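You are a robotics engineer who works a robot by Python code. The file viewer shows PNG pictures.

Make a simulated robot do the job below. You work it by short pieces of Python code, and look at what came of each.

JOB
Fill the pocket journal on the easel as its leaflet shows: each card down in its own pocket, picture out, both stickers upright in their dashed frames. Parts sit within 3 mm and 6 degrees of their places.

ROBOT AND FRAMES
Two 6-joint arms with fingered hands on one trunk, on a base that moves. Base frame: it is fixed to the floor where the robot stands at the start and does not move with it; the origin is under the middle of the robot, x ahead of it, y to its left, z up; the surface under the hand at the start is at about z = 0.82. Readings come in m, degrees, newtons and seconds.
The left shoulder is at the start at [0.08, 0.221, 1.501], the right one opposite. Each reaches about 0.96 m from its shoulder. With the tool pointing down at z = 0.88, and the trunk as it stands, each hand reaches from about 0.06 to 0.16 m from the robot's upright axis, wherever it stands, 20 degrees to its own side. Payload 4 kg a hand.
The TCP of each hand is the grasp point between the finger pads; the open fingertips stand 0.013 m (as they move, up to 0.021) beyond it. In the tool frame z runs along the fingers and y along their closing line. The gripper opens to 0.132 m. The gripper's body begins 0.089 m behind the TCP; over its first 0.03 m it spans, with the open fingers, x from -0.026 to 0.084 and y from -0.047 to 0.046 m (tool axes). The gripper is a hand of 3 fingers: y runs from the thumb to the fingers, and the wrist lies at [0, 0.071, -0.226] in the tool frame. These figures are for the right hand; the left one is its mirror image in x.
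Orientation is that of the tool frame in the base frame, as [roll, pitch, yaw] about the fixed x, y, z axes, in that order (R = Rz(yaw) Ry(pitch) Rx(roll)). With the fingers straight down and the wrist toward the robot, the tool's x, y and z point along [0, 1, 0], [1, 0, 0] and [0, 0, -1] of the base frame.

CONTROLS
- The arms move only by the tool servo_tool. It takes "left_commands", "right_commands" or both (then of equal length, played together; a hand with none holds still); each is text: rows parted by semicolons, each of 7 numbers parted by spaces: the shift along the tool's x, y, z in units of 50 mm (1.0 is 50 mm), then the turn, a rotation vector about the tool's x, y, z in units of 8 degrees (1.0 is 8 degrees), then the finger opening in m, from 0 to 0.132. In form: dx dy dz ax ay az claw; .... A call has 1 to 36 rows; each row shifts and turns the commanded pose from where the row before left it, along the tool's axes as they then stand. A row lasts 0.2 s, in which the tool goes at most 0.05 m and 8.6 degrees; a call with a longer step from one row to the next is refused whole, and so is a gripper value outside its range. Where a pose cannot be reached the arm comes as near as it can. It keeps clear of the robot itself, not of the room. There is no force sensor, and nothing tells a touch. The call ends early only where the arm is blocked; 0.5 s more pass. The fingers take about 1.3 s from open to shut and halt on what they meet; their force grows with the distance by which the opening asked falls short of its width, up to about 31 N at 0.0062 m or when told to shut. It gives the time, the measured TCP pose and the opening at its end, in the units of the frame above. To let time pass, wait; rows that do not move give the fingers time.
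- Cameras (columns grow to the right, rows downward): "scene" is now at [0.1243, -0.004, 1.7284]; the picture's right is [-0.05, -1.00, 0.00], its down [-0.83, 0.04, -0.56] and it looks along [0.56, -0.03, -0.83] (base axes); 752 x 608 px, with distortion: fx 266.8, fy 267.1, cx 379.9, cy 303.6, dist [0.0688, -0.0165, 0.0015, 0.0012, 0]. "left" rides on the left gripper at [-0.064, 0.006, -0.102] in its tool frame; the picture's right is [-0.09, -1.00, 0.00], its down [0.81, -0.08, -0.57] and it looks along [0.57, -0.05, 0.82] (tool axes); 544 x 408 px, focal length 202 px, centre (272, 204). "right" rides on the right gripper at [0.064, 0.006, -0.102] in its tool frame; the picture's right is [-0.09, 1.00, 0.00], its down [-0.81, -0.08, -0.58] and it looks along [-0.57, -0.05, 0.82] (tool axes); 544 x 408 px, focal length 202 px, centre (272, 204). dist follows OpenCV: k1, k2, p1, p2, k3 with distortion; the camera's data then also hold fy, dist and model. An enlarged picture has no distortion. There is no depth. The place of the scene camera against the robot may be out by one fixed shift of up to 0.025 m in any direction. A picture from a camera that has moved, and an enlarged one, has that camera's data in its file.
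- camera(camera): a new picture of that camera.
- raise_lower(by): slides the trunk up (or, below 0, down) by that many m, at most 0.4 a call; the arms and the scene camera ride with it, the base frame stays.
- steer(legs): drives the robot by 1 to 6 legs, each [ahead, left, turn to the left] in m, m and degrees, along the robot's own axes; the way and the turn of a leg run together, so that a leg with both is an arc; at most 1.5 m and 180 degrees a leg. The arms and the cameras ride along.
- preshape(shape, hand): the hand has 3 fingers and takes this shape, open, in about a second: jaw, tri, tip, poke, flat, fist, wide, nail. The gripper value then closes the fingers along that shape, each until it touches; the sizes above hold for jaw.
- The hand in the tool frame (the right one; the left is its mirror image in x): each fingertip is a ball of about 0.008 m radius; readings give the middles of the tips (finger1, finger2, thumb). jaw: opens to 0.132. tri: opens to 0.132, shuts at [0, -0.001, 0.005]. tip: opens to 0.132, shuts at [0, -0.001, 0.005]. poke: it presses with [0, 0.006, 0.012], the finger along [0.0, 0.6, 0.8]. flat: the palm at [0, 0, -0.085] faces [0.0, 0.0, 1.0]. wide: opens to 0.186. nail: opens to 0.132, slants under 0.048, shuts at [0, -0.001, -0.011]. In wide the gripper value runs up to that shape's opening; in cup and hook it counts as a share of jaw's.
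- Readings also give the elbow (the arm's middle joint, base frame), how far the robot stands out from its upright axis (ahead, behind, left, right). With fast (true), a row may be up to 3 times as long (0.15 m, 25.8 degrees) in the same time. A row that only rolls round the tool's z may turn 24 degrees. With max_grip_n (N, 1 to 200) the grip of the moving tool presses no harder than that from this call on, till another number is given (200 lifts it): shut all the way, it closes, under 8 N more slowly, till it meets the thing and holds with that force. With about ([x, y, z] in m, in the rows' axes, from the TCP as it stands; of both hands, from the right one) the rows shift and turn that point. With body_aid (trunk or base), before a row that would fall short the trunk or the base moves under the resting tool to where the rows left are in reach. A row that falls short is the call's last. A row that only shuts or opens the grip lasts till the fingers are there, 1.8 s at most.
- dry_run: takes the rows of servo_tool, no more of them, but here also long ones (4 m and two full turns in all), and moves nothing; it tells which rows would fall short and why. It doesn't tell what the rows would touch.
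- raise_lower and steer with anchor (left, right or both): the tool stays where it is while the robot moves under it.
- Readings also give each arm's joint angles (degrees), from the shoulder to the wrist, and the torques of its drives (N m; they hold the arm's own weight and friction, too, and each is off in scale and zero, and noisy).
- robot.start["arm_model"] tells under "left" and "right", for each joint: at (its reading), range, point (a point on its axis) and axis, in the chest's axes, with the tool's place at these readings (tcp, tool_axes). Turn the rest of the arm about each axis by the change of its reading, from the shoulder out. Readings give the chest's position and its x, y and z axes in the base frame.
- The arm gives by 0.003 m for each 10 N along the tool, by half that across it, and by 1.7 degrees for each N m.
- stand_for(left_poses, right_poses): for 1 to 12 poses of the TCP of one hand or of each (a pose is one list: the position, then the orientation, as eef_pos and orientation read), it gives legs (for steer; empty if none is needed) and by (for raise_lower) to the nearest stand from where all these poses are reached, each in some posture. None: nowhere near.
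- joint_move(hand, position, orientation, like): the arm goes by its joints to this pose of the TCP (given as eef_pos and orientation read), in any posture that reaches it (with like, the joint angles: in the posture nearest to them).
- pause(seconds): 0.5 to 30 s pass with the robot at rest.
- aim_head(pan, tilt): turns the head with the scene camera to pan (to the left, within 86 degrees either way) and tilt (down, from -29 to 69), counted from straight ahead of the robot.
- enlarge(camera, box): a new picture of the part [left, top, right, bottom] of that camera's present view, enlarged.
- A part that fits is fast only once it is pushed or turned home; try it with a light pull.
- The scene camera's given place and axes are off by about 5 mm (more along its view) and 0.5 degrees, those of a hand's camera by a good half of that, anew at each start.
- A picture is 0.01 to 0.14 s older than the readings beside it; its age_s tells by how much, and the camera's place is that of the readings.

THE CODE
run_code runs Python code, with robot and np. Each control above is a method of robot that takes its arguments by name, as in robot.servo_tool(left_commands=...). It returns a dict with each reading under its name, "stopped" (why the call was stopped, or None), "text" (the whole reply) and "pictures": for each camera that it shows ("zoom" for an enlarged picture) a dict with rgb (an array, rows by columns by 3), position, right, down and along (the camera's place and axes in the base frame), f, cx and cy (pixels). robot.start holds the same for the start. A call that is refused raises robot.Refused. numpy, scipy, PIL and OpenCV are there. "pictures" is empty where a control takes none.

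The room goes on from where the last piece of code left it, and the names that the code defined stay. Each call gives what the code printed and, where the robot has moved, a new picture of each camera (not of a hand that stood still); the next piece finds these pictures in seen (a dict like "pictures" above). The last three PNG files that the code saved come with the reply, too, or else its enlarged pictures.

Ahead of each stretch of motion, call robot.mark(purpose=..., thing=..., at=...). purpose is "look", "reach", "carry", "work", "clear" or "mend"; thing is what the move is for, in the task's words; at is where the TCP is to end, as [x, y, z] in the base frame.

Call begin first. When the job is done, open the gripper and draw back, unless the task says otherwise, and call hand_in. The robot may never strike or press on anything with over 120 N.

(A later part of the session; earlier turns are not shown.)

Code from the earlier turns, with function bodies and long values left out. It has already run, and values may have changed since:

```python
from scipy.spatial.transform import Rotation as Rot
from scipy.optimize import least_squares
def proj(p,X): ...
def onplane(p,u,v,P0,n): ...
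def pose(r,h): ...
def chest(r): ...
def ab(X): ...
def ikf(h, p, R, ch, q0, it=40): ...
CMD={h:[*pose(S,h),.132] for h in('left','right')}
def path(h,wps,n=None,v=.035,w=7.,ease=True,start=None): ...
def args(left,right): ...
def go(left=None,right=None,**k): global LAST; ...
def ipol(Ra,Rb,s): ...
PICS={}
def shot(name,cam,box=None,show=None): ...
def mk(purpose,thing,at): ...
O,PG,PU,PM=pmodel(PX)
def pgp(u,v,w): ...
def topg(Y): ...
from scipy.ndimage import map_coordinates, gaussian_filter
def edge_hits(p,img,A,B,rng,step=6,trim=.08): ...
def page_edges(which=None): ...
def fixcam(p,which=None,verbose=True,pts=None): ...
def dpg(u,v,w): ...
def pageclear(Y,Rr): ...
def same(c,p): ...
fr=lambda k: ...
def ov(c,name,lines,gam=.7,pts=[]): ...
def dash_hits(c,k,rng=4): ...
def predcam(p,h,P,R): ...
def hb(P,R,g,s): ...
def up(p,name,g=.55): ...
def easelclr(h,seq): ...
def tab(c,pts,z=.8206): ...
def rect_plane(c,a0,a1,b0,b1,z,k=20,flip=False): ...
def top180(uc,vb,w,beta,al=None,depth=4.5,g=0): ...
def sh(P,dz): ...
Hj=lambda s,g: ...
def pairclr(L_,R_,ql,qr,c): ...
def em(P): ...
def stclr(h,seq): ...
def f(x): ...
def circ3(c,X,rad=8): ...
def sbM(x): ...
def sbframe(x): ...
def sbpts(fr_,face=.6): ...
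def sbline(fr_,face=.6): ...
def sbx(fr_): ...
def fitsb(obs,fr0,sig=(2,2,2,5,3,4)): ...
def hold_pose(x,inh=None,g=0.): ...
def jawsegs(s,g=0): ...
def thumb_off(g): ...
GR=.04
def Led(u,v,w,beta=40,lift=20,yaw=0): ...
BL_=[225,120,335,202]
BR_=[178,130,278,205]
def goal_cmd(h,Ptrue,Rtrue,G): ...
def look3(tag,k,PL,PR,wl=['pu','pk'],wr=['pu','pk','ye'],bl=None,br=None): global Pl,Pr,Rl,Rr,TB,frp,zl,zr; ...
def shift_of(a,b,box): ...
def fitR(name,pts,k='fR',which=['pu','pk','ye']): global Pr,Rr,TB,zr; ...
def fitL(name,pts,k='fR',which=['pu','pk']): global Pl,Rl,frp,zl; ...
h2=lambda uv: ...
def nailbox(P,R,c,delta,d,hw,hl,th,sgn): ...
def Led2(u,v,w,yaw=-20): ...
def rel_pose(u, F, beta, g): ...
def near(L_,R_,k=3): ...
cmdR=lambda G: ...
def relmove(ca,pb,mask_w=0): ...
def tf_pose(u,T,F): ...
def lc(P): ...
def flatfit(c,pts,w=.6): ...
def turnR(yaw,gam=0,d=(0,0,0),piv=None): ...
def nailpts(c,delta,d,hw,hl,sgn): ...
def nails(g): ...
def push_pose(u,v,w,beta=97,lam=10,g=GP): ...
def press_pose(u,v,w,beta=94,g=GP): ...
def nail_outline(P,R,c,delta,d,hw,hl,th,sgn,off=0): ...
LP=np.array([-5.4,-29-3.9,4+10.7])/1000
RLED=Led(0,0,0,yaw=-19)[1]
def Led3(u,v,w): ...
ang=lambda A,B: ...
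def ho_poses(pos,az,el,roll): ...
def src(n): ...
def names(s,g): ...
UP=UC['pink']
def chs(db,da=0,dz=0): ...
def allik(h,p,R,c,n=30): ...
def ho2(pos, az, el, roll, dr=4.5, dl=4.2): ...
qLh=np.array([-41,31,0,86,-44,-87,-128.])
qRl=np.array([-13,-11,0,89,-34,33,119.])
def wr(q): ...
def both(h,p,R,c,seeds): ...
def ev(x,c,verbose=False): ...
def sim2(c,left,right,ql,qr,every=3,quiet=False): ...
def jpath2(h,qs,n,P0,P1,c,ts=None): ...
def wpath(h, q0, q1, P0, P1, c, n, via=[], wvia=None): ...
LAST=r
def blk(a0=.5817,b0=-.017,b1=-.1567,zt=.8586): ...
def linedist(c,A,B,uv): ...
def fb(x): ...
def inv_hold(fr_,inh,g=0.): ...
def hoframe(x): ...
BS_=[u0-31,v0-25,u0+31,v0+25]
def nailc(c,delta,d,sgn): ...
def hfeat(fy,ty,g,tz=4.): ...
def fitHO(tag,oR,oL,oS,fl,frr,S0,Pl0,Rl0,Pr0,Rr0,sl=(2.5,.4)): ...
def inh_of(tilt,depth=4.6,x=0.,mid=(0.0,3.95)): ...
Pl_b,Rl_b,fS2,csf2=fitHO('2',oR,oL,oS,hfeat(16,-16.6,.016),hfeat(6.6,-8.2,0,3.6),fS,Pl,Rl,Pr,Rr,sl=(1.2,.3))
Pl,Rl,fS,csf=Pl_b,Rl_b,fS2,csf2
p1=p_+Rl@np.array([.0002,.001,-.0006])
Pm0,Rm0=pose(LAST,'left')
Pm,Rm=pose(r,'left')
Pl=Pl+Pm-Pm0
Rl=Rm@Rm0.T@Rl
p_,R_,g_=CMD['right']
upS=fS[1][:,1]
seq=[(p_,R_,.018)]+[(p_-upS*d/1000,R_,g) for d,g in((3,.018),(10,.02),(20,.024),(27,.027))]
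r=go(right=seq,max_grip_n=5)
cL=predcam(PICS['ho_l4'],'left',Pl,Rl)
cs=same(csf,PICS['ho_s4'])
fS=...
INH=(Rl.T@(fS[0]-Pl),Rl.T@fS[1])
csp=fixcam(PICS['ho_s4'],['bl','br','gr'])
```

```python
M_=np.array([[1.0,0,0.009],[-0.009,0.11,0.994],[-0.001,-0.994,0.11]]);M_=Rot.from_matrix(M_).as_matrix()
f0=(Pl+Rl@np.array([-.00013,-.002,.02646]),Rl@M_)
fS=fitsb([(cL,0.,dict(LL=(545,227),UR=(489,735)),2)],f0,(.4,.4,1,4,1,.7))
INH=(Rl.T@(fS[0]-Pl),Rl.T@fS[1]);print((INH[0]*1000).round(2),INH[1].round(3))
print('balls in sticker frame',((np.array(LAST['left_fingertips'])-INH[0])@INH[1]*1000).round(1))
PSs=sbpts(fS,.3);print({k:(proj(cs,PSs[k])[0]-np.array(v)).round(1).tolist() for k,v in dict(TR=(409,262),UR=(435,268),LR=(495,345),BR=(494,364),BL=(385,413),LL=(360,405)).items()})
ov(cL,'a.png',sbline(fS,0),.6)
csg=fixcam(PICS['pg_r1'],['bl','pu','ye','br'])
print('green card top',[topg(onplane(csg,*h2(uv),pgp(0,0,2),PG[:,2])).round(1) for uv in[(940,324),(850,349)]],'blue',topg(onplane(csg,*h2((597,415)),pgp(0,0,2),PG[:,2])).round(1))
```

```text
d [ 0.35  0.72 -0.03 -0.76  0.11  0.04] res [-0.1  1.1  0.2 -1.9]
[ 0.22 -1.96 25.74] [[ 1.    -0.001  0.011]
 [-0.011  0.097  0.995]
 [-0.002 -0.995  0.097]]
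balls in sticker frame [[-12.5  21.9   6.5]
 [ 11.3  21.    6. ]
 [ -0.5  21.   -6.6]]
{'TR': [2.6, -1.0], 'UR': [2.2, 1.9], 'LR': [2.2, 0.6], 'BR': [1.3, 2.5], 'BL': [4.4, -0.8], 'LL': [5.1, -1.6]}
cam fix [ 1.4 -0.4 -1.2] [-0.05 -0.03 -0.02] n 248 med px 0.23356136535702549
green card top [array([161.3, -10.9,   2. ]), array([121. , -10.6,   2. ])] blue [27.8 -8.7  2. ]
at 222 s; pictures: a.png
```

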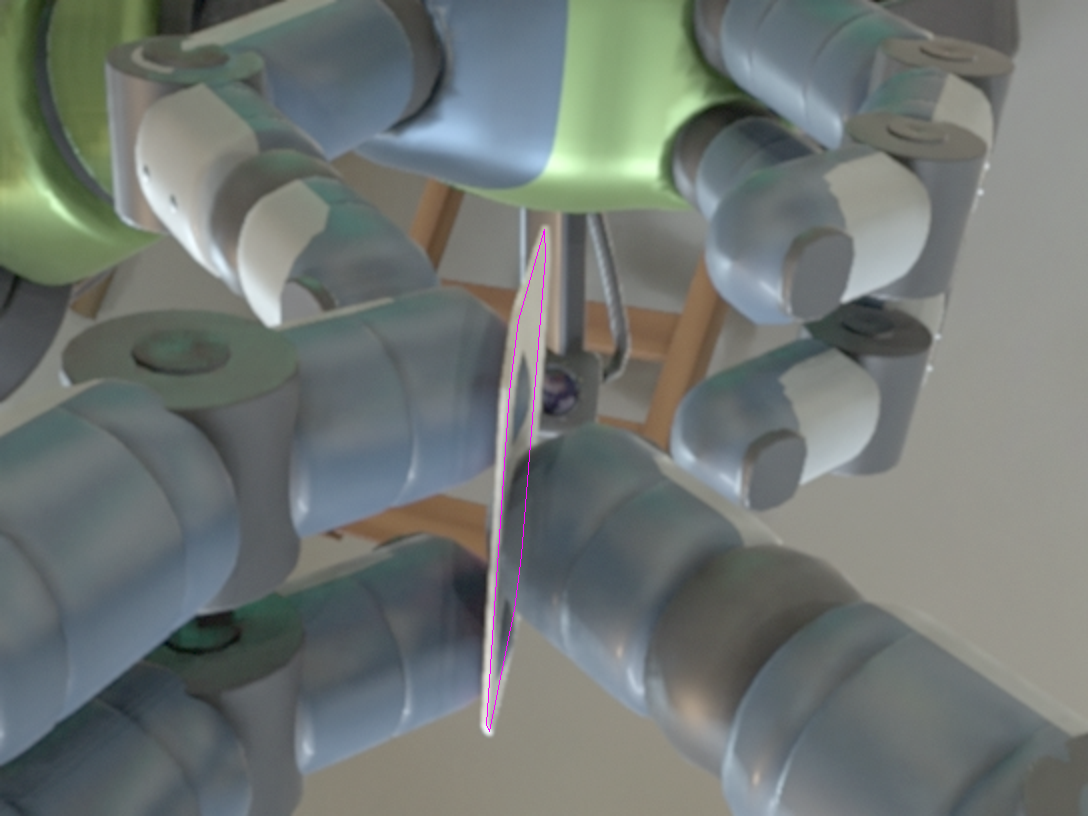

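```python
ch=chest(LAST);c=ch
qL1=np.array(LAST['left_joint angles']);qR1=np.array(LAST['right_joint angles'])
LS=hold_pose([UP,9,13,52,0,0]);RS=Led3(UP,-3,8)
qLs,_=ikf('left',*LS[:2],c,qLh);qRs,_=ikf('right',*RS[:2],c,qRl);print(qLs.round(0),qRs.round(0),ab(LS[0]),ab(RS[0]),ab(CMD['left'][0]),ab(CMD['right'][0]))
n=18
Ls,QL=wpath('left',qL1,qLs,CMD['left'],LS,c,n,[(.6,LS[0]+dpg(-8,25,42))])
Rs,QR=wpath('right',qR1,qRs,CMD['right'],RS,c,n,[(.55,RS[0]+dpg(5,-14,52))])
sim2(c,Ls,Rs,qL1,qR1,1)
def stk_clear(l,r_):
    X=np.array(list(sbpts((l[0]+l[1]@INH[0],l[1]@INH[1])).values())+[l[0]+l[1]@INH[0]]);Y,ra=hb(*r_,1)
    return round(float((np.linalg.norm(Y[:,None]-X[None],axis=2)-ra[:,None]).min()*1000)),round(float(pageclear(X,np.zeros(len(X))).min()))
print([stk_clear(l,r_) for l,r_ in zip(Ls,Rs)])
t=robot.dry_run(**args(Ls,Rs))['text'];print(t[:100])
```

```text
[ -43.   28.    0.   91.  -47.  -85. -130.] [-13. -13.   0.  91. -35.  33. 120.] [ 0.6599 -0.3201  0.9746] [ 0.6388 -0.3427  0.9358] [ 0.5908 -0.2351  1.0485] [ 0.5564 -0.256   1.0165]
left max step mm 11.7 deg 5.5
right max step mm 16.7 deg 6.0
row arm Lpage Rpage Rtab Rblk Reas Lmar Rmar ikerr qr567 ql567
[[   0   29   57  102   55  161  105   13   13    0  -51  102  157   48 -102 -156]
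 [   1   31   58  100   63  161  101   14   15    0  -51  100  156   44 -101 -155]
 [   2   35   61   95   73  160   94   15   18    0  -50   95  154   38 -100 -153]
 [   3   39   63   90   79  159   88   16   21    0  -49   91  151   32  -99 -152]
 [   4   44   65   85   81  158   83   17   23    0  -48   86  149   26  -98 -150]
 [   5   47   61   79   80  157   78   18   26    0  -47   82  146   20  -97 -148]
 [   6   50   58   73   76  155   73   19   28    0  -46   77  144   14  -96 -147]
 [   7   52   55   67   72  153   68   20   30    0  -45   73  142    7  -95 -145]
 [   8   52   51   61   68  150   63   21   33    0  -44   68  139    1  -94 -143]
 [   9   51   48   56   64  146   58   22   35    0  -43   64  137   -5  -93 -142]
 [  10   48   43   50   61  141   53   24   38    0  -42   59  134  -11  -91 -140]
 [  11   44   39   45   57  135   50   25   40    0  -41   55  132  -17  -90 -138]
 [  12   38   34   39   54  128   46   26   42    0  -39   50  130  -24  -89 -137]
 [  13   31   30   33   52  121   44   27   45    0  -38   46  127  -30  -88 -135]
 [  14   25   24   27   48  113   42   28   47    0  -37   41  125  -36  -87 -133]
 [  15   18   18   18   44  105   41   29   50    0  -36   37  122  -42  -86 -131]
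 [  16   15   14   13   42  100   40   29   51    0  -36   34  121  -46  -86 -130]
 [  17   13   13   11   42   99   40   30   52    0  -35   33  120  -47  -85 -130]]
min [13.3 13.4 10.9 41.8 98.7 39.9 13.3 12.8] ql [ -43.   28.    0.   91.  -47.  -85. -130.] qr [-13. -13.   0.  91. -35.  33. 120.]
[(20, 99), (22, 113), (26, 108), (30, 103), (34, 97), (38, 89), (41, 81), (43, 74), (44, 67), (43, 61), (41, 54), (37, 48), (33, 41), (27, 34), (21, 27), (14, 19), (10, 15), (9, 13)]
every row is in reach
left fingertips at the last pose, as now bent (base frame): [[0.717, -0.089, 0
at 222 s; pictures: scene
```

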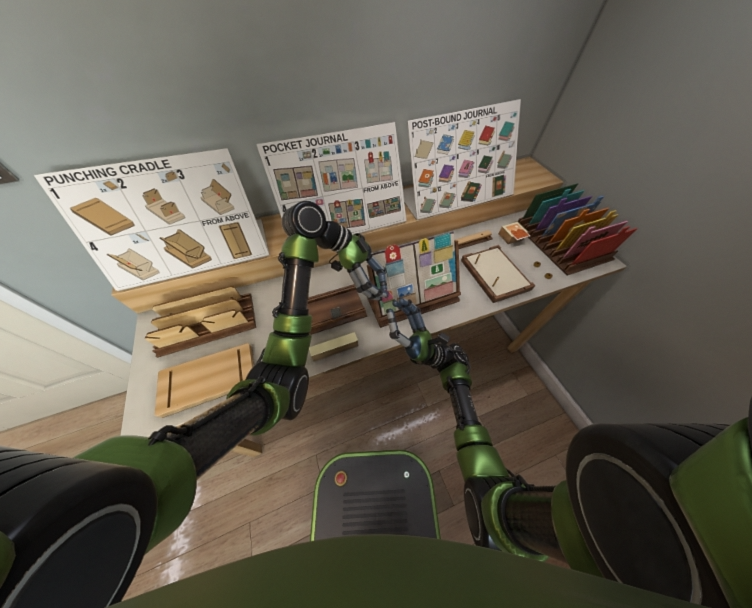

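```python
mk('carry','pink sticker',LS[0])
r=go(Ls,Rs,max_grip_n=5);print([l for l in r['text'].split('\n') if 'reach' in l or 'block' in l]);print(r['right_fingertips'],r['left_fingertips'])
Pl,Rl=pose(r,'left');Pr,Rr=pose(r,'right')
a=shot('Lp1','left',BL_);b=shot('Rp1','right',BR_)
zl=predcam(a,'left',Pl,Rl);zr=predcam(b,'right',Pr,Rr);frp=(Pl+Rl@INH[0],Rl@INH[1])
ov(zl,'a.png',fr('fL')+sbline(frp,0),.6);ov(zr,'b.png',fr('fL')+sbline(frp),.6)
```

```text
left abz [ 0.659  -0.3191  0.9746] err mm [-1.2  0.7 -0. ] deg [-0.53  0.1  -0.1 ] grip 0.0001 q [-43.1, 27.2, 0.0, 92.8, -46.8, -85.8, -130.4]
right abz [ 0.6379 -0.344   0.9348] err mm [-0.4 -1.5 -1. ] deg [-0.26  0.1   0.05] grip 0.0373 q [-12.9, -13.8, 0.0, 91.9, -35.3, 32.9, 119.9]
stopped None t 226.1
[]
[[0.0121, 0.027, 0.0062], [-0.0118, 0.028, 0.0055], [0.0001, -0.0284, 0.004]] [[-0.0122, 0.0068, 0.0046], [0.0117, 0.0065, 0.0049], [-0.0004, -0.0065, 0.0042]]
at 226 s; pictures: scene, right, left, a.png, b.png
```

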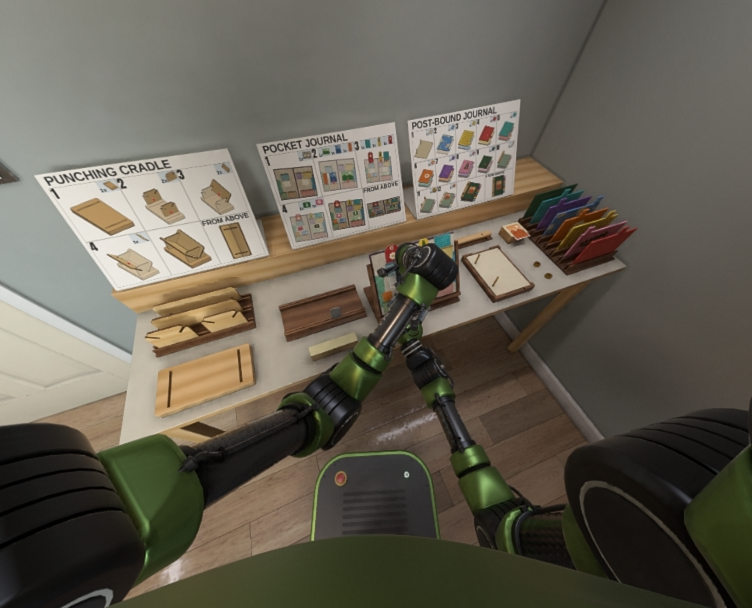

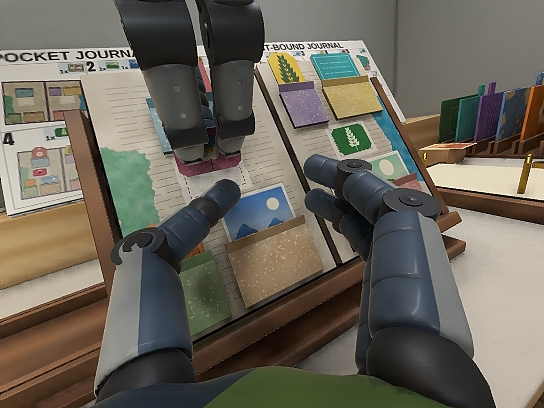

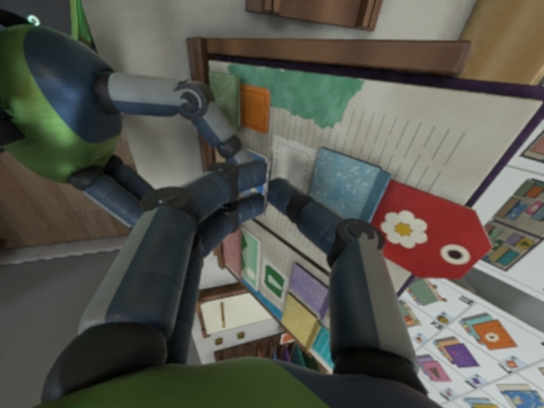

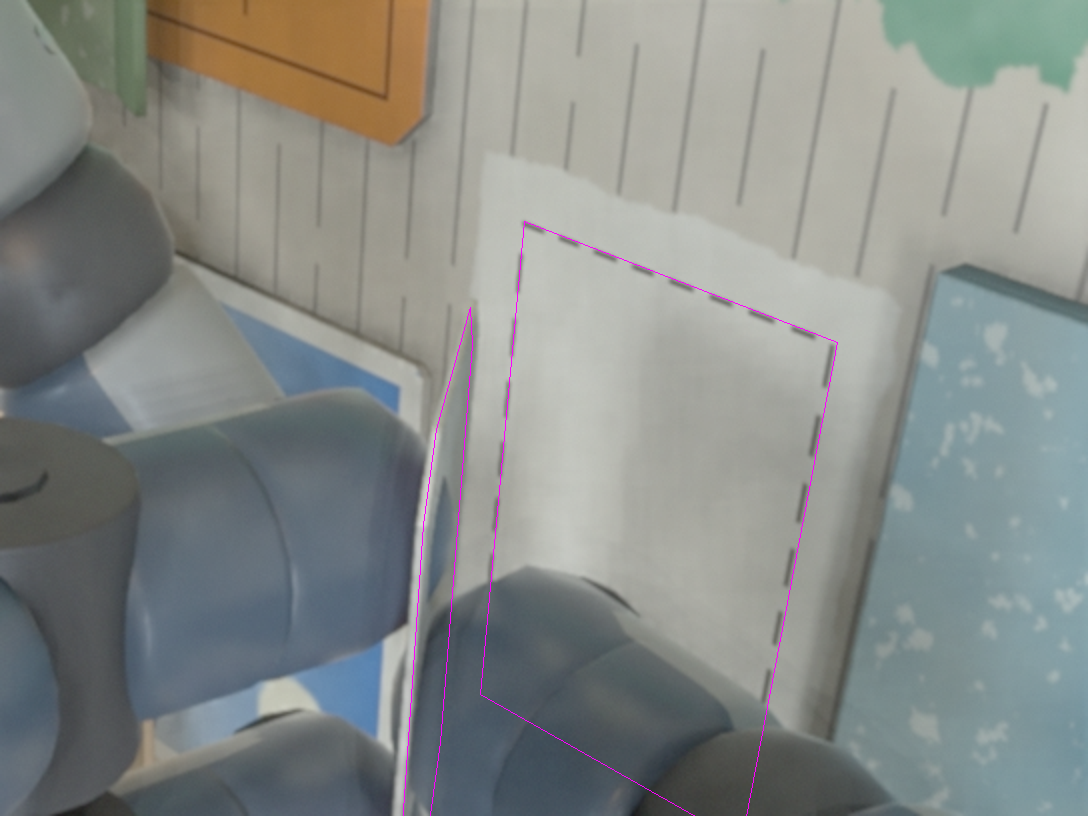

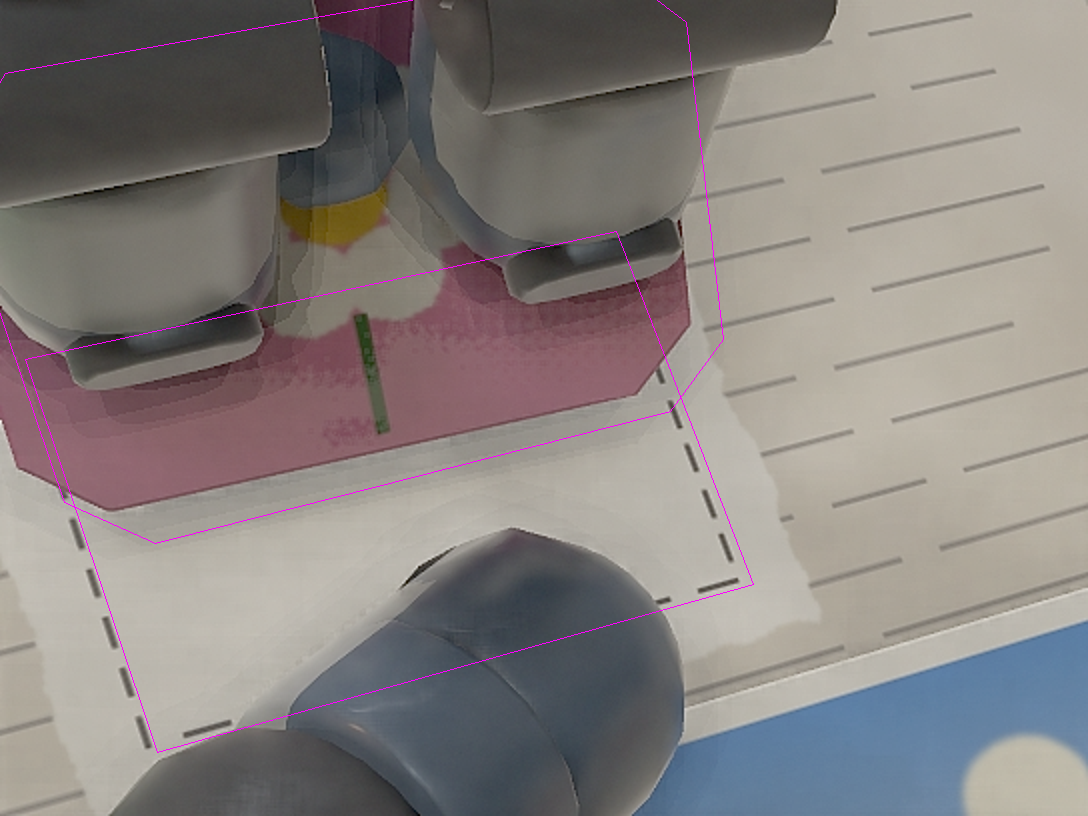

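```python
def refineM(pics,h,P,R,whichs,k='fL',rngs=(8,5,3),sig=(1.5,.25),verbose=True):
    x=np.zeros(6);imgs=[gaussian_filter(p['rgb'].astype(float),(.7,.7,0)) for p in pics]
    def hp(x): return P+x[:3]/1000,Rot.from_rotvec(np.radians(x[3:])).as_matrix()@R
    for rng in rngs:
        data=[]
        for p,img,wh in zip(pics,imgs,whichs):
            q=predcam(p,h,*hp(x));rr=max(2.5,rng*p['f']/1000)
            Hs=[(A+(B-A)*t,uv,n) for A,B in page_edges(wh) for t,uv,n,g in edge_hits(q,img,A,B,rr,step=8)] if wh else []
            D=dash_hits(q,k,max(3,int(round(rr)))) if p['f']>700 else []
            if Hs or D:
                Y,UV,N=map(np.array,zip(*(Hs+D)));data.append((p,Y,UV,N,np.r_[np.full(len(Hs),.5),np.ones(len(D))]))
        def f(x):
            return np.concatenate([((proj(predcam(p,h,*hp(x)),Y)-UV)*N).sum(1)*wt/1.2 for p,Y,UV,N,wt in data]+[x[:3]/sig[0],x[3:]/sig[1]])
        so=least_squares(f,x,loss='cauchy',f_scale=1);x=so.x
    if verbose: print(h,'page mm',(PG.T@x[:3]).round(2),'rot',(PG.T@x[3:]).round(2),[len(d[1]) for d in data],'med',np.median(np.abs(so.fun[:-6])).round(2))
    return hp(x)
BR2=[165,135,275,217];WR=[120,40,420,320];WL=[200,60,420,340]
def lookP(tag,PL,PR):
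    global Pl,Rl,Pr,Rr,zl,zr,frp
    a=shot('L'+tag,'left',BL_);aw=shot('Lw'+tag,'left',WL);b=shot('R'+tag,'right',BR2);bw=shot('Rw'+tag,'right',WR)
    Pl,Rl=refineM([a,aw],'left',*PL[:2],[['bl'],['bl','gr','pu','ye']]);Pr,Rr=refineM([b,bw],'right',*PR[:2],[[],['br','gr','pu','ye','bl']])
    zl=predcam(a,'left',Pl,Rl);zr=predcam(b,'right',Pr,Rr);frp=(Pl+Rl@INH[0],Rl@INH[1])
    print('sticker by hand',sbx(frp).round(2),'nail corner',topg(Pr+Rr@LP).round(2),'R rot',np.degrees(PG.T@Rot.from_matrix(Rr@RLED.T).as_rotvec()).round(2))
lookP('p1',pose(LAST,'left'),pose(LAST,'right'))
ov(zr,'a.png',fr('fL')+sbline(frp)+circ3(zr,Pr+Rr@thumb_off(GR),9),.6)
ov(predcam(PICS['Rwp1'],'right',Pr,Rr),'b.png',fr('fL')+fr('fR')+[list(e) for e in page_edges(['br','gr','pu','ye','bl'])],.6)
ov(predcam(PICS['Lwp1'],'left',Pl,Rl),'c.png',fr('fL')+fr('fR')+[list(e) for e in page_edges(['br','gr','pu','ye','bl'])],.6)
```

```text
left page mm [-0.03  0.46  0.26] rot [-0.    0.46 -0.15] [106, 134] med 0.3
right page mm [ 0.81 -1.08  1.17] rot [0.02 0.54 0.  ] [48, 199] med 0.21
sticker by hand [-21.33   8.87  14.16  51.74   0.26   0.02] nail corner [-18.44  -5.52   9.54] R rot [-0.16  0.48  0.21]
at 226 s; pictures: a.png, b.png, c.png
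```

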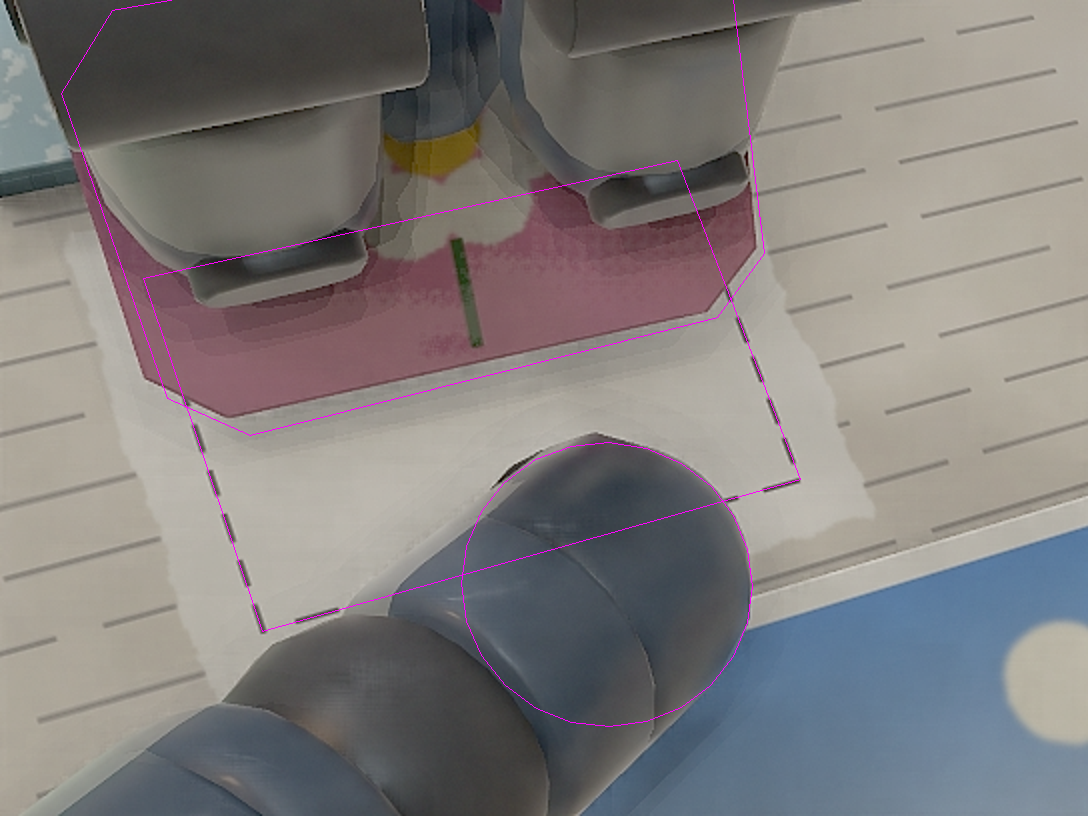

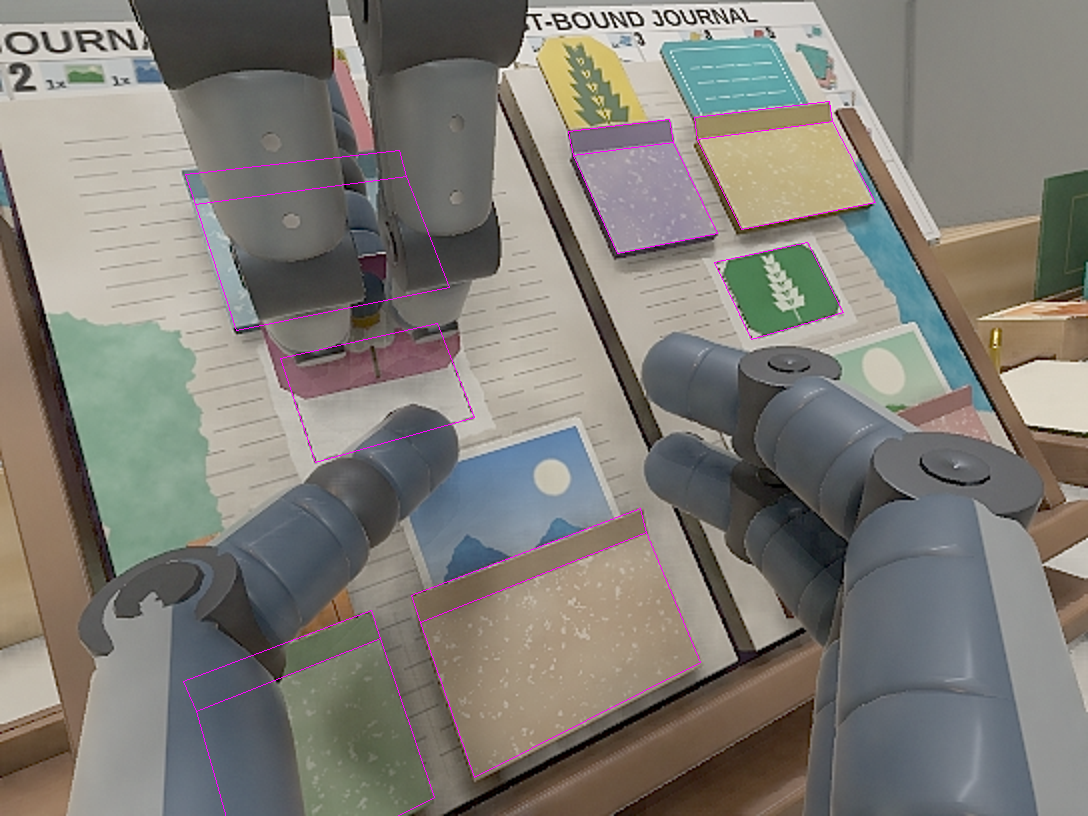

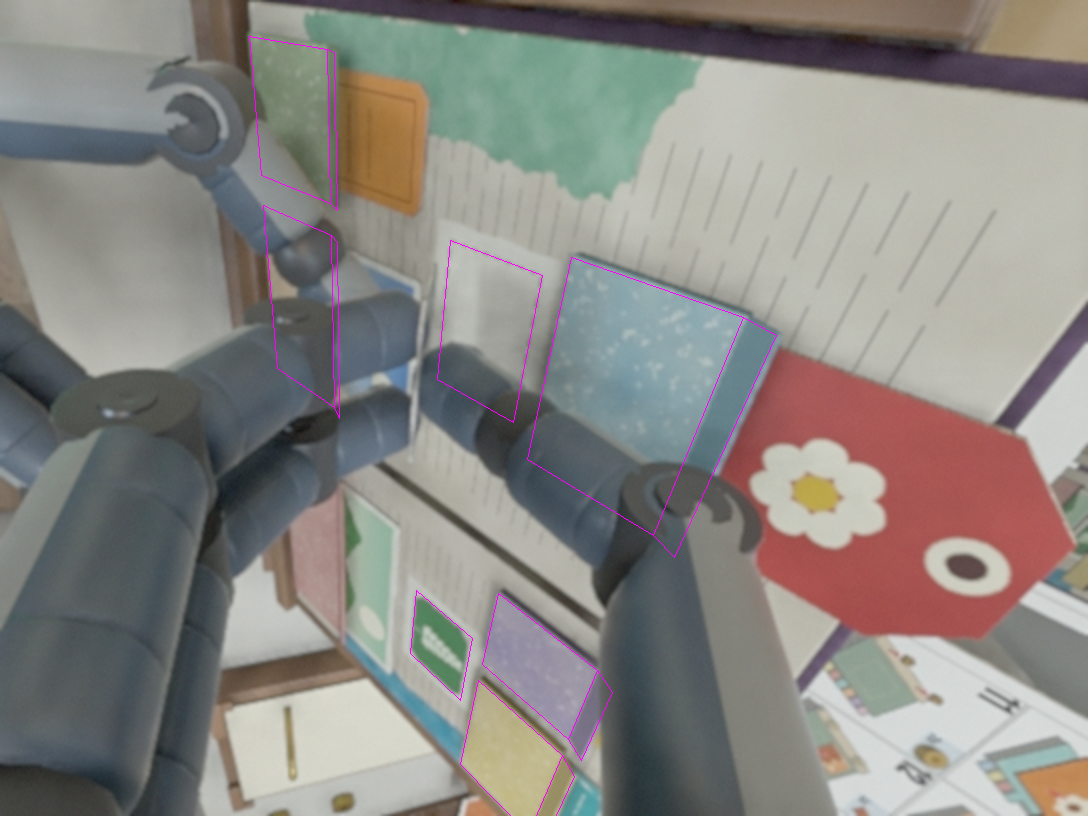

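```python
pz=shot('Lp1b','left',[200,120,345,230]);up(pz,'a.png',.6)
cLb=predcam(pz,'left',Pl,Rl)
fS=fitsb([(zr,.5,dict(LL=(146,378),BL=(229,417),BR=(706,312),LR=(756,246)),2),(cLb,0.,dict(LL=(545,227),UR=(489,735)),2)],frp,(1.5,1.5,1.5,3,2,2))
print(sbx(fS).round(2),sbx(frp).round(2))
ov(zr,'b.png',fr('fL')+sbline(fS),.6)
print(thumb_off(GR))
```

```text
d [-0.86  1.27  0.31 -1.58 -0.87 -1.15] res [ 0.1 -0.6  0.4  0.5  0.2 -0.4 -0.6  0.2 -0.1  0.2 -0.1 -0.6]
[-22.19   9.41  15.35  50.15  -0.6   -1.14] [-21.33   8.87  14.16  51.74   0.26   0.02]
[ 0.    -0.029  0.004]
at 226 s; pictures: a.png, b.png
```

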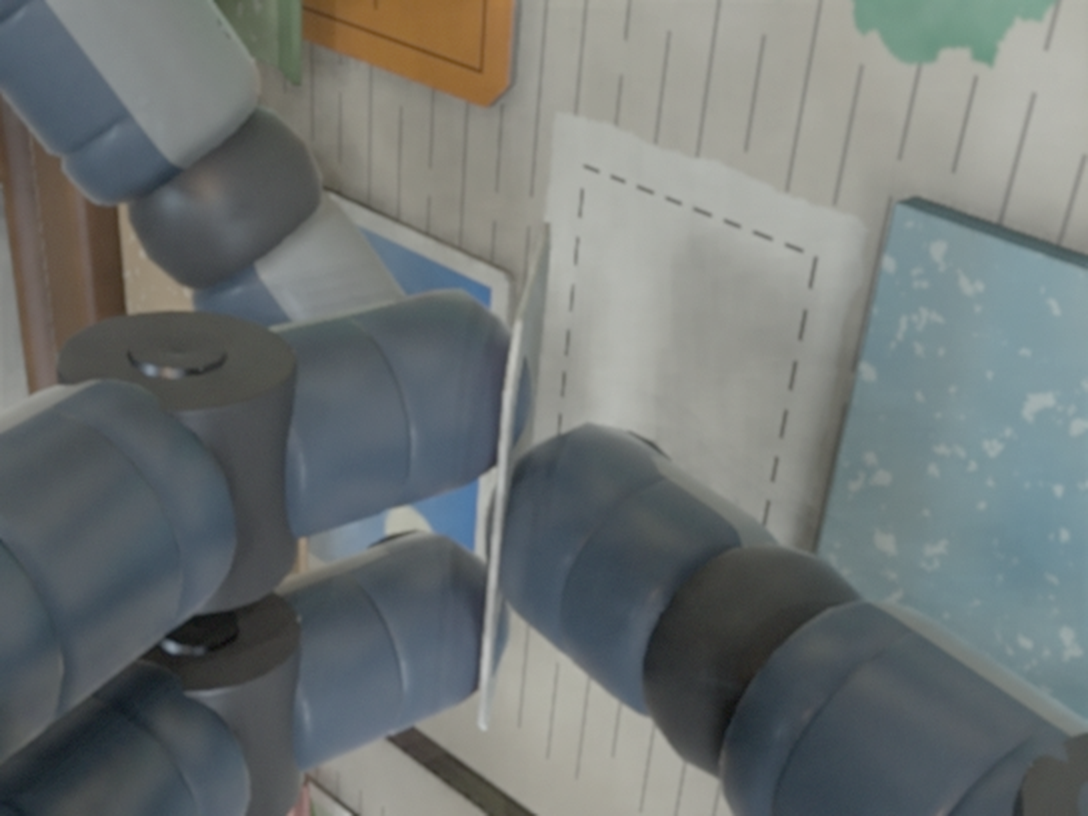

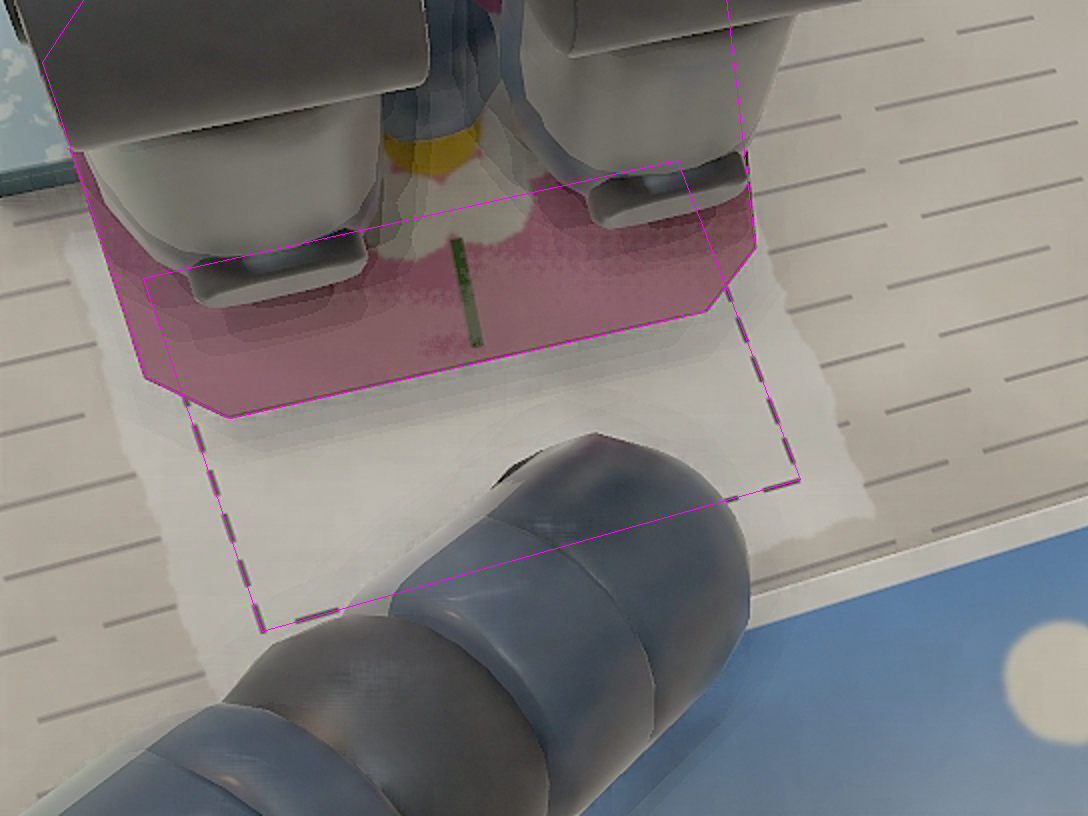

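```python
fS=fitsb([(zr,.5,dict(LL=(146,378),BL=(229,417),BR=(706,312),LR=(756,246)),2),(cLb,0.,dict(LL=(548,225),UR=(485,729)),2)],frp,(1.5,1.5,1.5,3,2,2))
print(sbx(fS).round(2))
def onst(c,uv,F,face=.5): return (F[1].T@(onplane(c,*h2(uv),F[0]+F[1][:,2]*face/1000,F[1][:,2])-F[0])*1000).round(1)
pz2=shot('Rp1b','right',[170,115,260,182]);zr2=predcam(pz2,'right',Pr,Rr);up(pz2,'a.png',.6)
for uv in[(430,143),(432,176),(458,238),(476,347)]: print(uv,onst(zr,uv,fS))
I_=(Rl.T@(fS[0]-Pl),Rl.T@fS[1]);print((I_[0]*1000).round(2),I_[1].round(3))
print('balls in sticker frame',((np.array([[-.012,.0064,.005],[.012,.0064,.005],[0,-.0068,.0038]])-I_[0])@I_[1]*1000).round(1))
fl=hfeat(6.4,-6.8,0)
nF=lambda x:Pl+Rl@nailc([x,6.4,5],8,9.5,1)
ov(zr2,'b.png',sbline(fS)+circ3(zr2,Pl+Rl@fl['Fp'],8)+circ3(zr2,Pl+Rl@fl['Fm'],8)+[[nF(-17),nF(-7)],[nF(7),nF(17)]],.6)
```

```text
d [-0.89  1.16  0.14 -0.64 -1.42 -0.82] res [-0.2  0.1  0.2  0.8 -0.1 -0.3 -0.9  0.6  0.3  0.6 -0.3  1.5]
[-22.22   9.48  15.16  51.09  -1.15  -0.8 ]
(430, 143) [ 0.  15.5  0.5]
(432, 176) [-0.3 13.4  0.5]
(458, 238) [0.5 9.  0.5]
(476, 347) [0.2 1.2 0.5]
[-0.67 -1.7  24.6 ] [[ 1.     0.013 -0.014]
 [ 0.012  0.086  0.996]
 [ 0.015 -0.996  0.086]]
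balls in sticker frame [[-11.5  20.1   6.5]
 [ 12.5  20.4   6.2]
 [  0.3  20.3  -6.9]]
at 226 s; pictures: a.png, b.png
```

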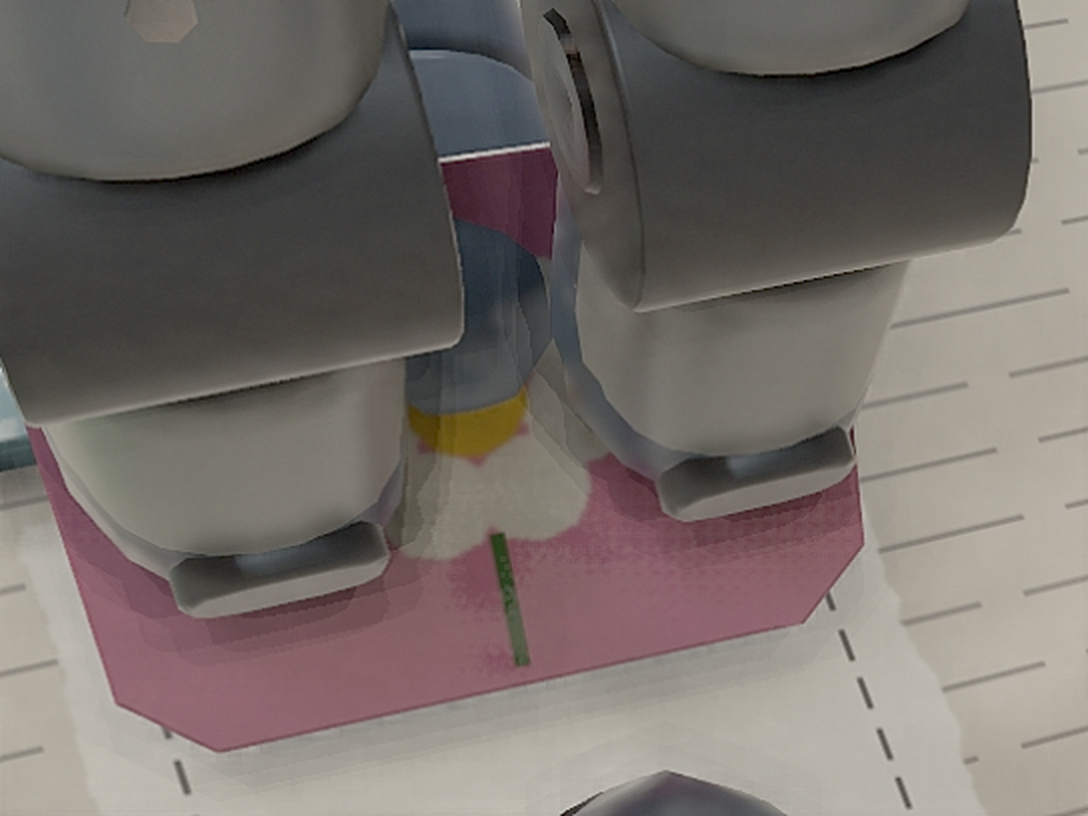

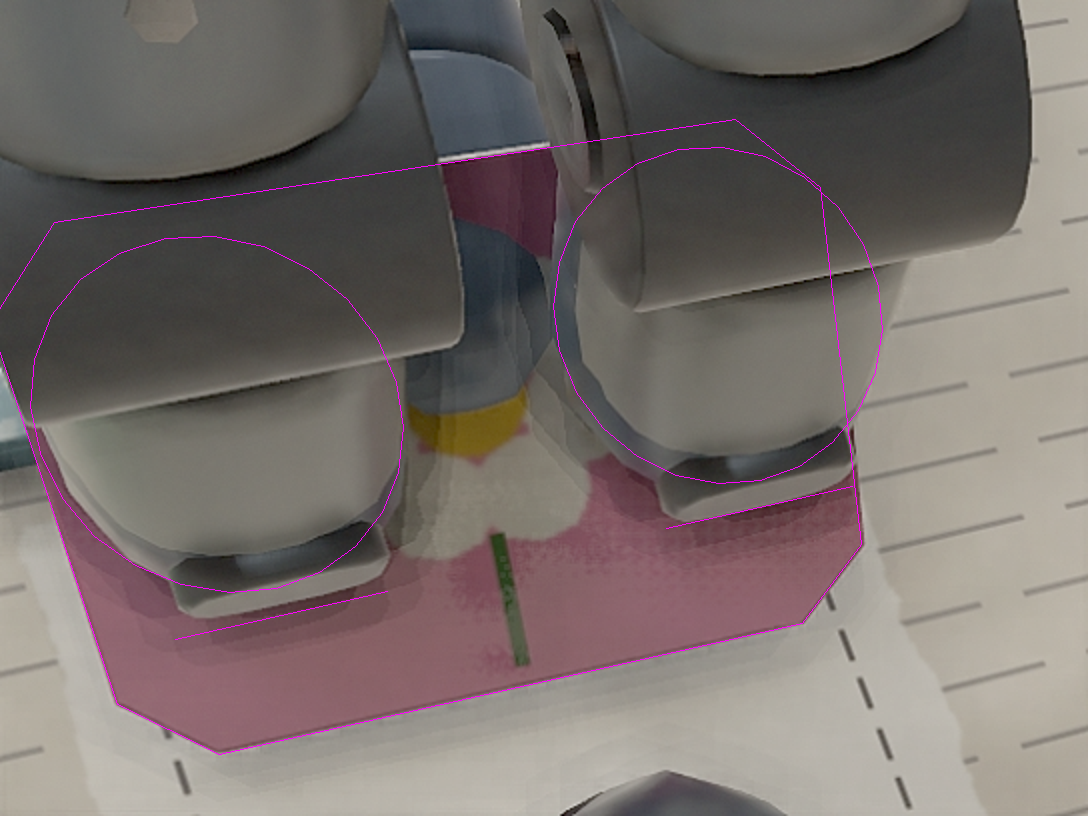

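```python
INH=I_
GL=hold_pose([UP,7.5,6.5,52,0,0]);GRr=Led3(UP,-.5,2.2)
cl=goal_cmd('left',Pl,Rl,GL);cr_=goal_cmd('right',Pr,Rr,GRr)
pr_,Rc,_=CMD['right']
Rs=path('right',[(pr_+(cr_[0]-pr_)*.55+dpg(-.5,0,0),ipol(Rc,cr_[1],.6),GR),cr_],n=5);Ls=path('left',[cl],n=5)
print(near(GL,GRr))
mk('carry','pink sticker',GL[0])
m0={h:pose(LAST,h) for h in('left','right')}
r=go(Ls,Rs,max_grip_n=5)
def adv(h,P,R):
    p,Rm=pose(LAST,h);return P+p-m0[h][0],Rm@m0[h][1].T@R
lookP('p2',adv('left',Pl,Rl),adv('right',Pr,Rr))
print(r['right_fingertips'],r['right_grip_width'])
ov(zr,'a.png',fr('fL')+sbline(frp)+circ3(zr,Pr+Rr@thumb_off(GR),9),.6)
ov(zl,'b.png',fr('fL')+sbline(frp,0)+circ3(zl,Pr+Rr@thumb_off(GR),9),.6)
```

```text
[(('Fa0', 'T0'), 7.9), (('Fb0', 'T0'), 10.1), (('Fa0', 'T1'), 12.4)]
left abz [ 0.6662 -0.3208  0.9704] err mm [-0.2  0.9  2. ] deg [-0.12  0.34 -0.28] grip 0.0001 q [-42.7, 27.1, 0.0, 91.6, -47.2, -84.2, -128.6]
right abz [ 0.6449 -0.3409  0.9348] err mm [-2.3 -1.1 -1.6] deg [-0.09  0.3   0.19] grip 0.0373 q [-14.0, -12.6, 0.0, 90.9, -33.2, 31.9, 117.8]
stopped None t 228.5
left page mm [ 0.22 -0.98 -0.19] rot [ 0.08  0.33 -0.28] [97, 127] med 0.37
right page mm [ 0.65  1.   -1.14] rot [0.01 0.06 0.05] [53, 211] med 0.21
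sticker by hand [-20.25   8.75   6.39  51.97  -0.35  -0.8 ] nail corner [-20.68  -0.9    2.27] R rot [-0.12  0.29 -0.07]
[[0.0121, 0.027, 0.0062], [-0.0118, 0.028, 0.0055], [0.0001, -0.0284, 0.004]] 0.0373
at 229 s; pictures: scene, right, left, a.png, b.png
```

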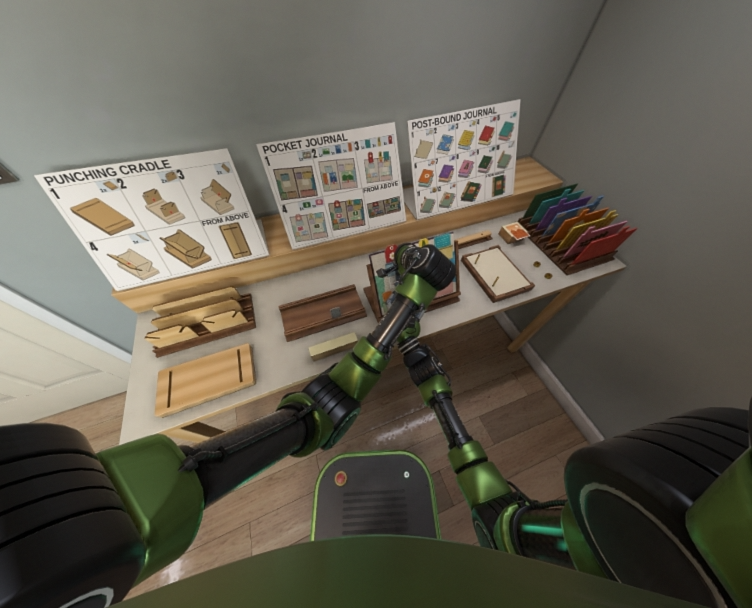

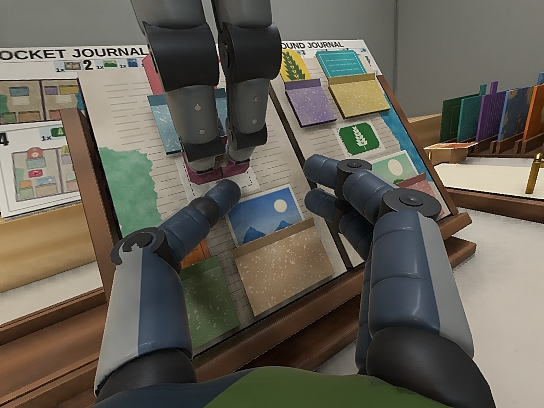

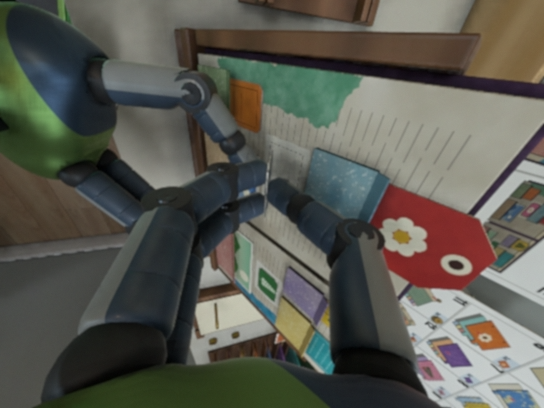

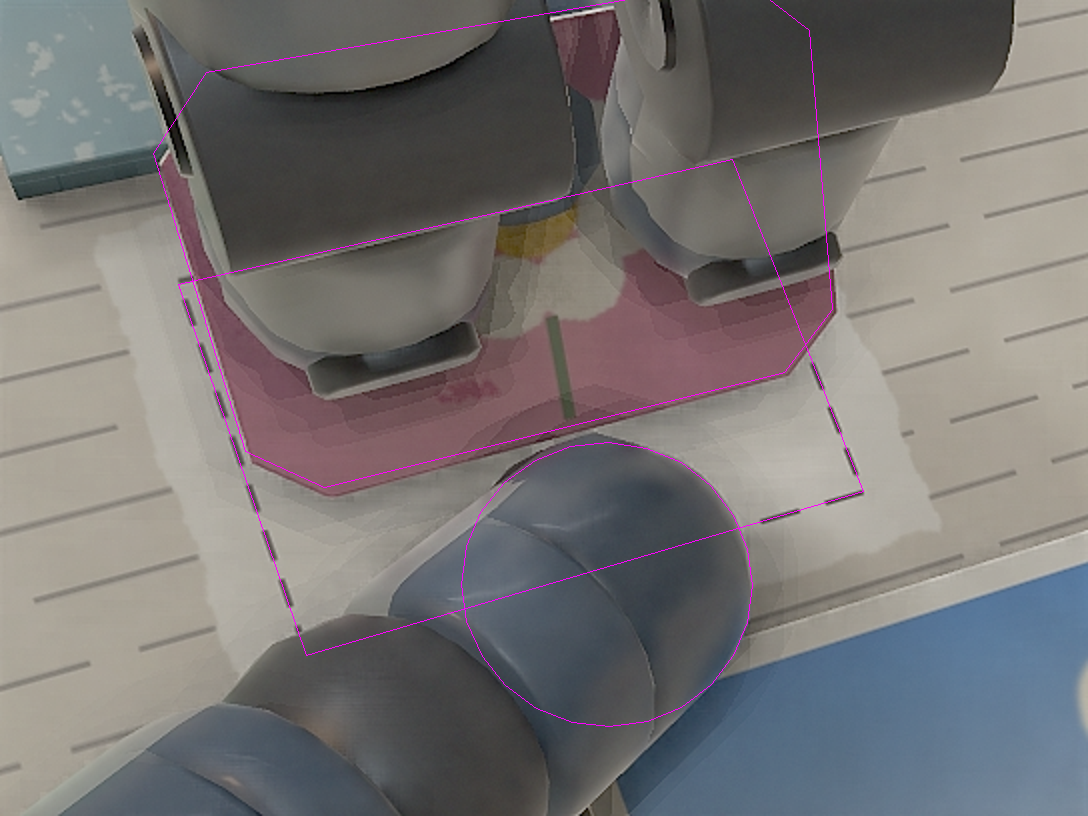

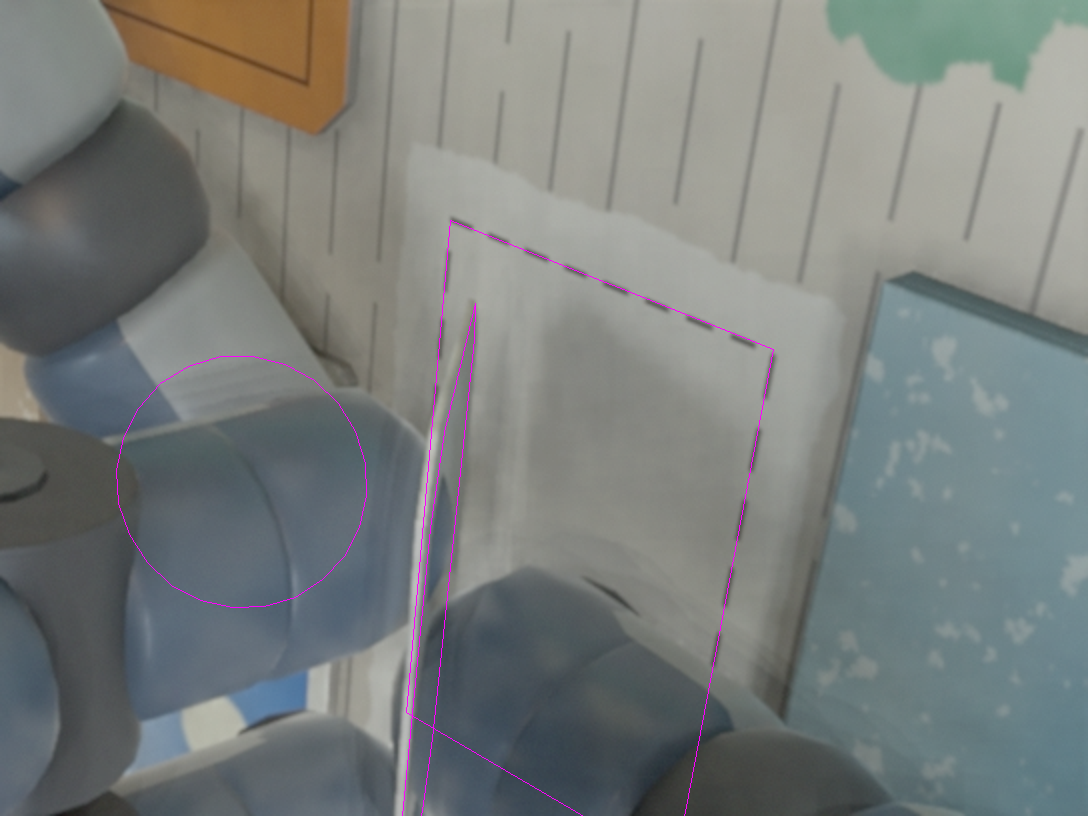

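```python
pr_,Rc,_=CMD['right'];nc=topg(Pr+Rr@LP)
dR=np.array([UP,-.4,-1.5])-nc;print(dR)
Rs=[(pr_+dpg(dR[0],dR[1],dR[2]*.35),Rc,GR),(pr_+dpg(dR[0],dR[1],dR[2]*.75),Rc,GR),(pr_+dpg(*dR),Rc,GR)]
GL=hold_pose([UP,4.2,1.8,52,0,0]);cl=goal_cmd('left',Pl,Rl,GL)
Ls=[tuple(CMD['left'])]+path('left',[cl],n=4)
mk('carry','pink sticker',GL[0])
m0={h:pose(LAST,h) for h in('left','right')}
r=go(Ls,Rs,max_grip_n=5)
lookP('p3',adv('left',Pl,Rl),adv('right',Pr,Rr))
print(r['right_fingertips'],r['right_grip_width'])
print('thumb shift',shift_of(PICS['Rp2'],PICS['Rp3'],(200,265,300,340)))
ov(zr,'a.png',fr('fL')+sbline(frp)+circ3(zr,Pr+Rr@thumb_off(GR),9),.6)
ov(zl,'b.png',fr('fL')+sbline(frp,0)+circ3(zl,Pr+Rr@thumb_off(GR),9),.6)
```

```text
[ 0.4097  0.4978 -3.7685]
left abz [ 0.6665 -0.3194  0.9643] err mm [-1.8  1.4  2.1] deg [-0.32  0.2  -0.4 ] grip 0.0001 q [-42.3, 26.4, 0.0, 91.7, -46.8, -83.1, -127.6]
right abz [ 0.6479 -0.3422  0.9338] err mm [-2.6 -2.1 -1.2] deg [0.08 0.13 0.11] grip 0.0383 q [-13.8, -12.0, 0.0, 90.1, -33.3, 32.4, 117.9]
stopped None t 230.0
left page mm [ 0.17 -0.06 -1.17] rot [-0.08  0.11 -0.02] [84, 121] med 0.41
right page mm [-0.67  0.15 -0.33] rot [ 0.04 -0.    0.07] [23, 202] med 0.21
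sticker by hand [-21.03   3.58   1.86  51.99   0.02   0.16] nail corner [-20.04  -0.01  -1.05] R rot [ 0.14  0.27 -0.13]
[[0.0121, 0.027, 0.0062], [-0.0118, 0.028, 0.0055], [0.0001, -0.0284, 0.004]] 0.0383
thumb shift (np.float64(-0.54), np.float64(4.15), 0.901)
at 230 s; pictures: scene, left, a.png, b.png
```

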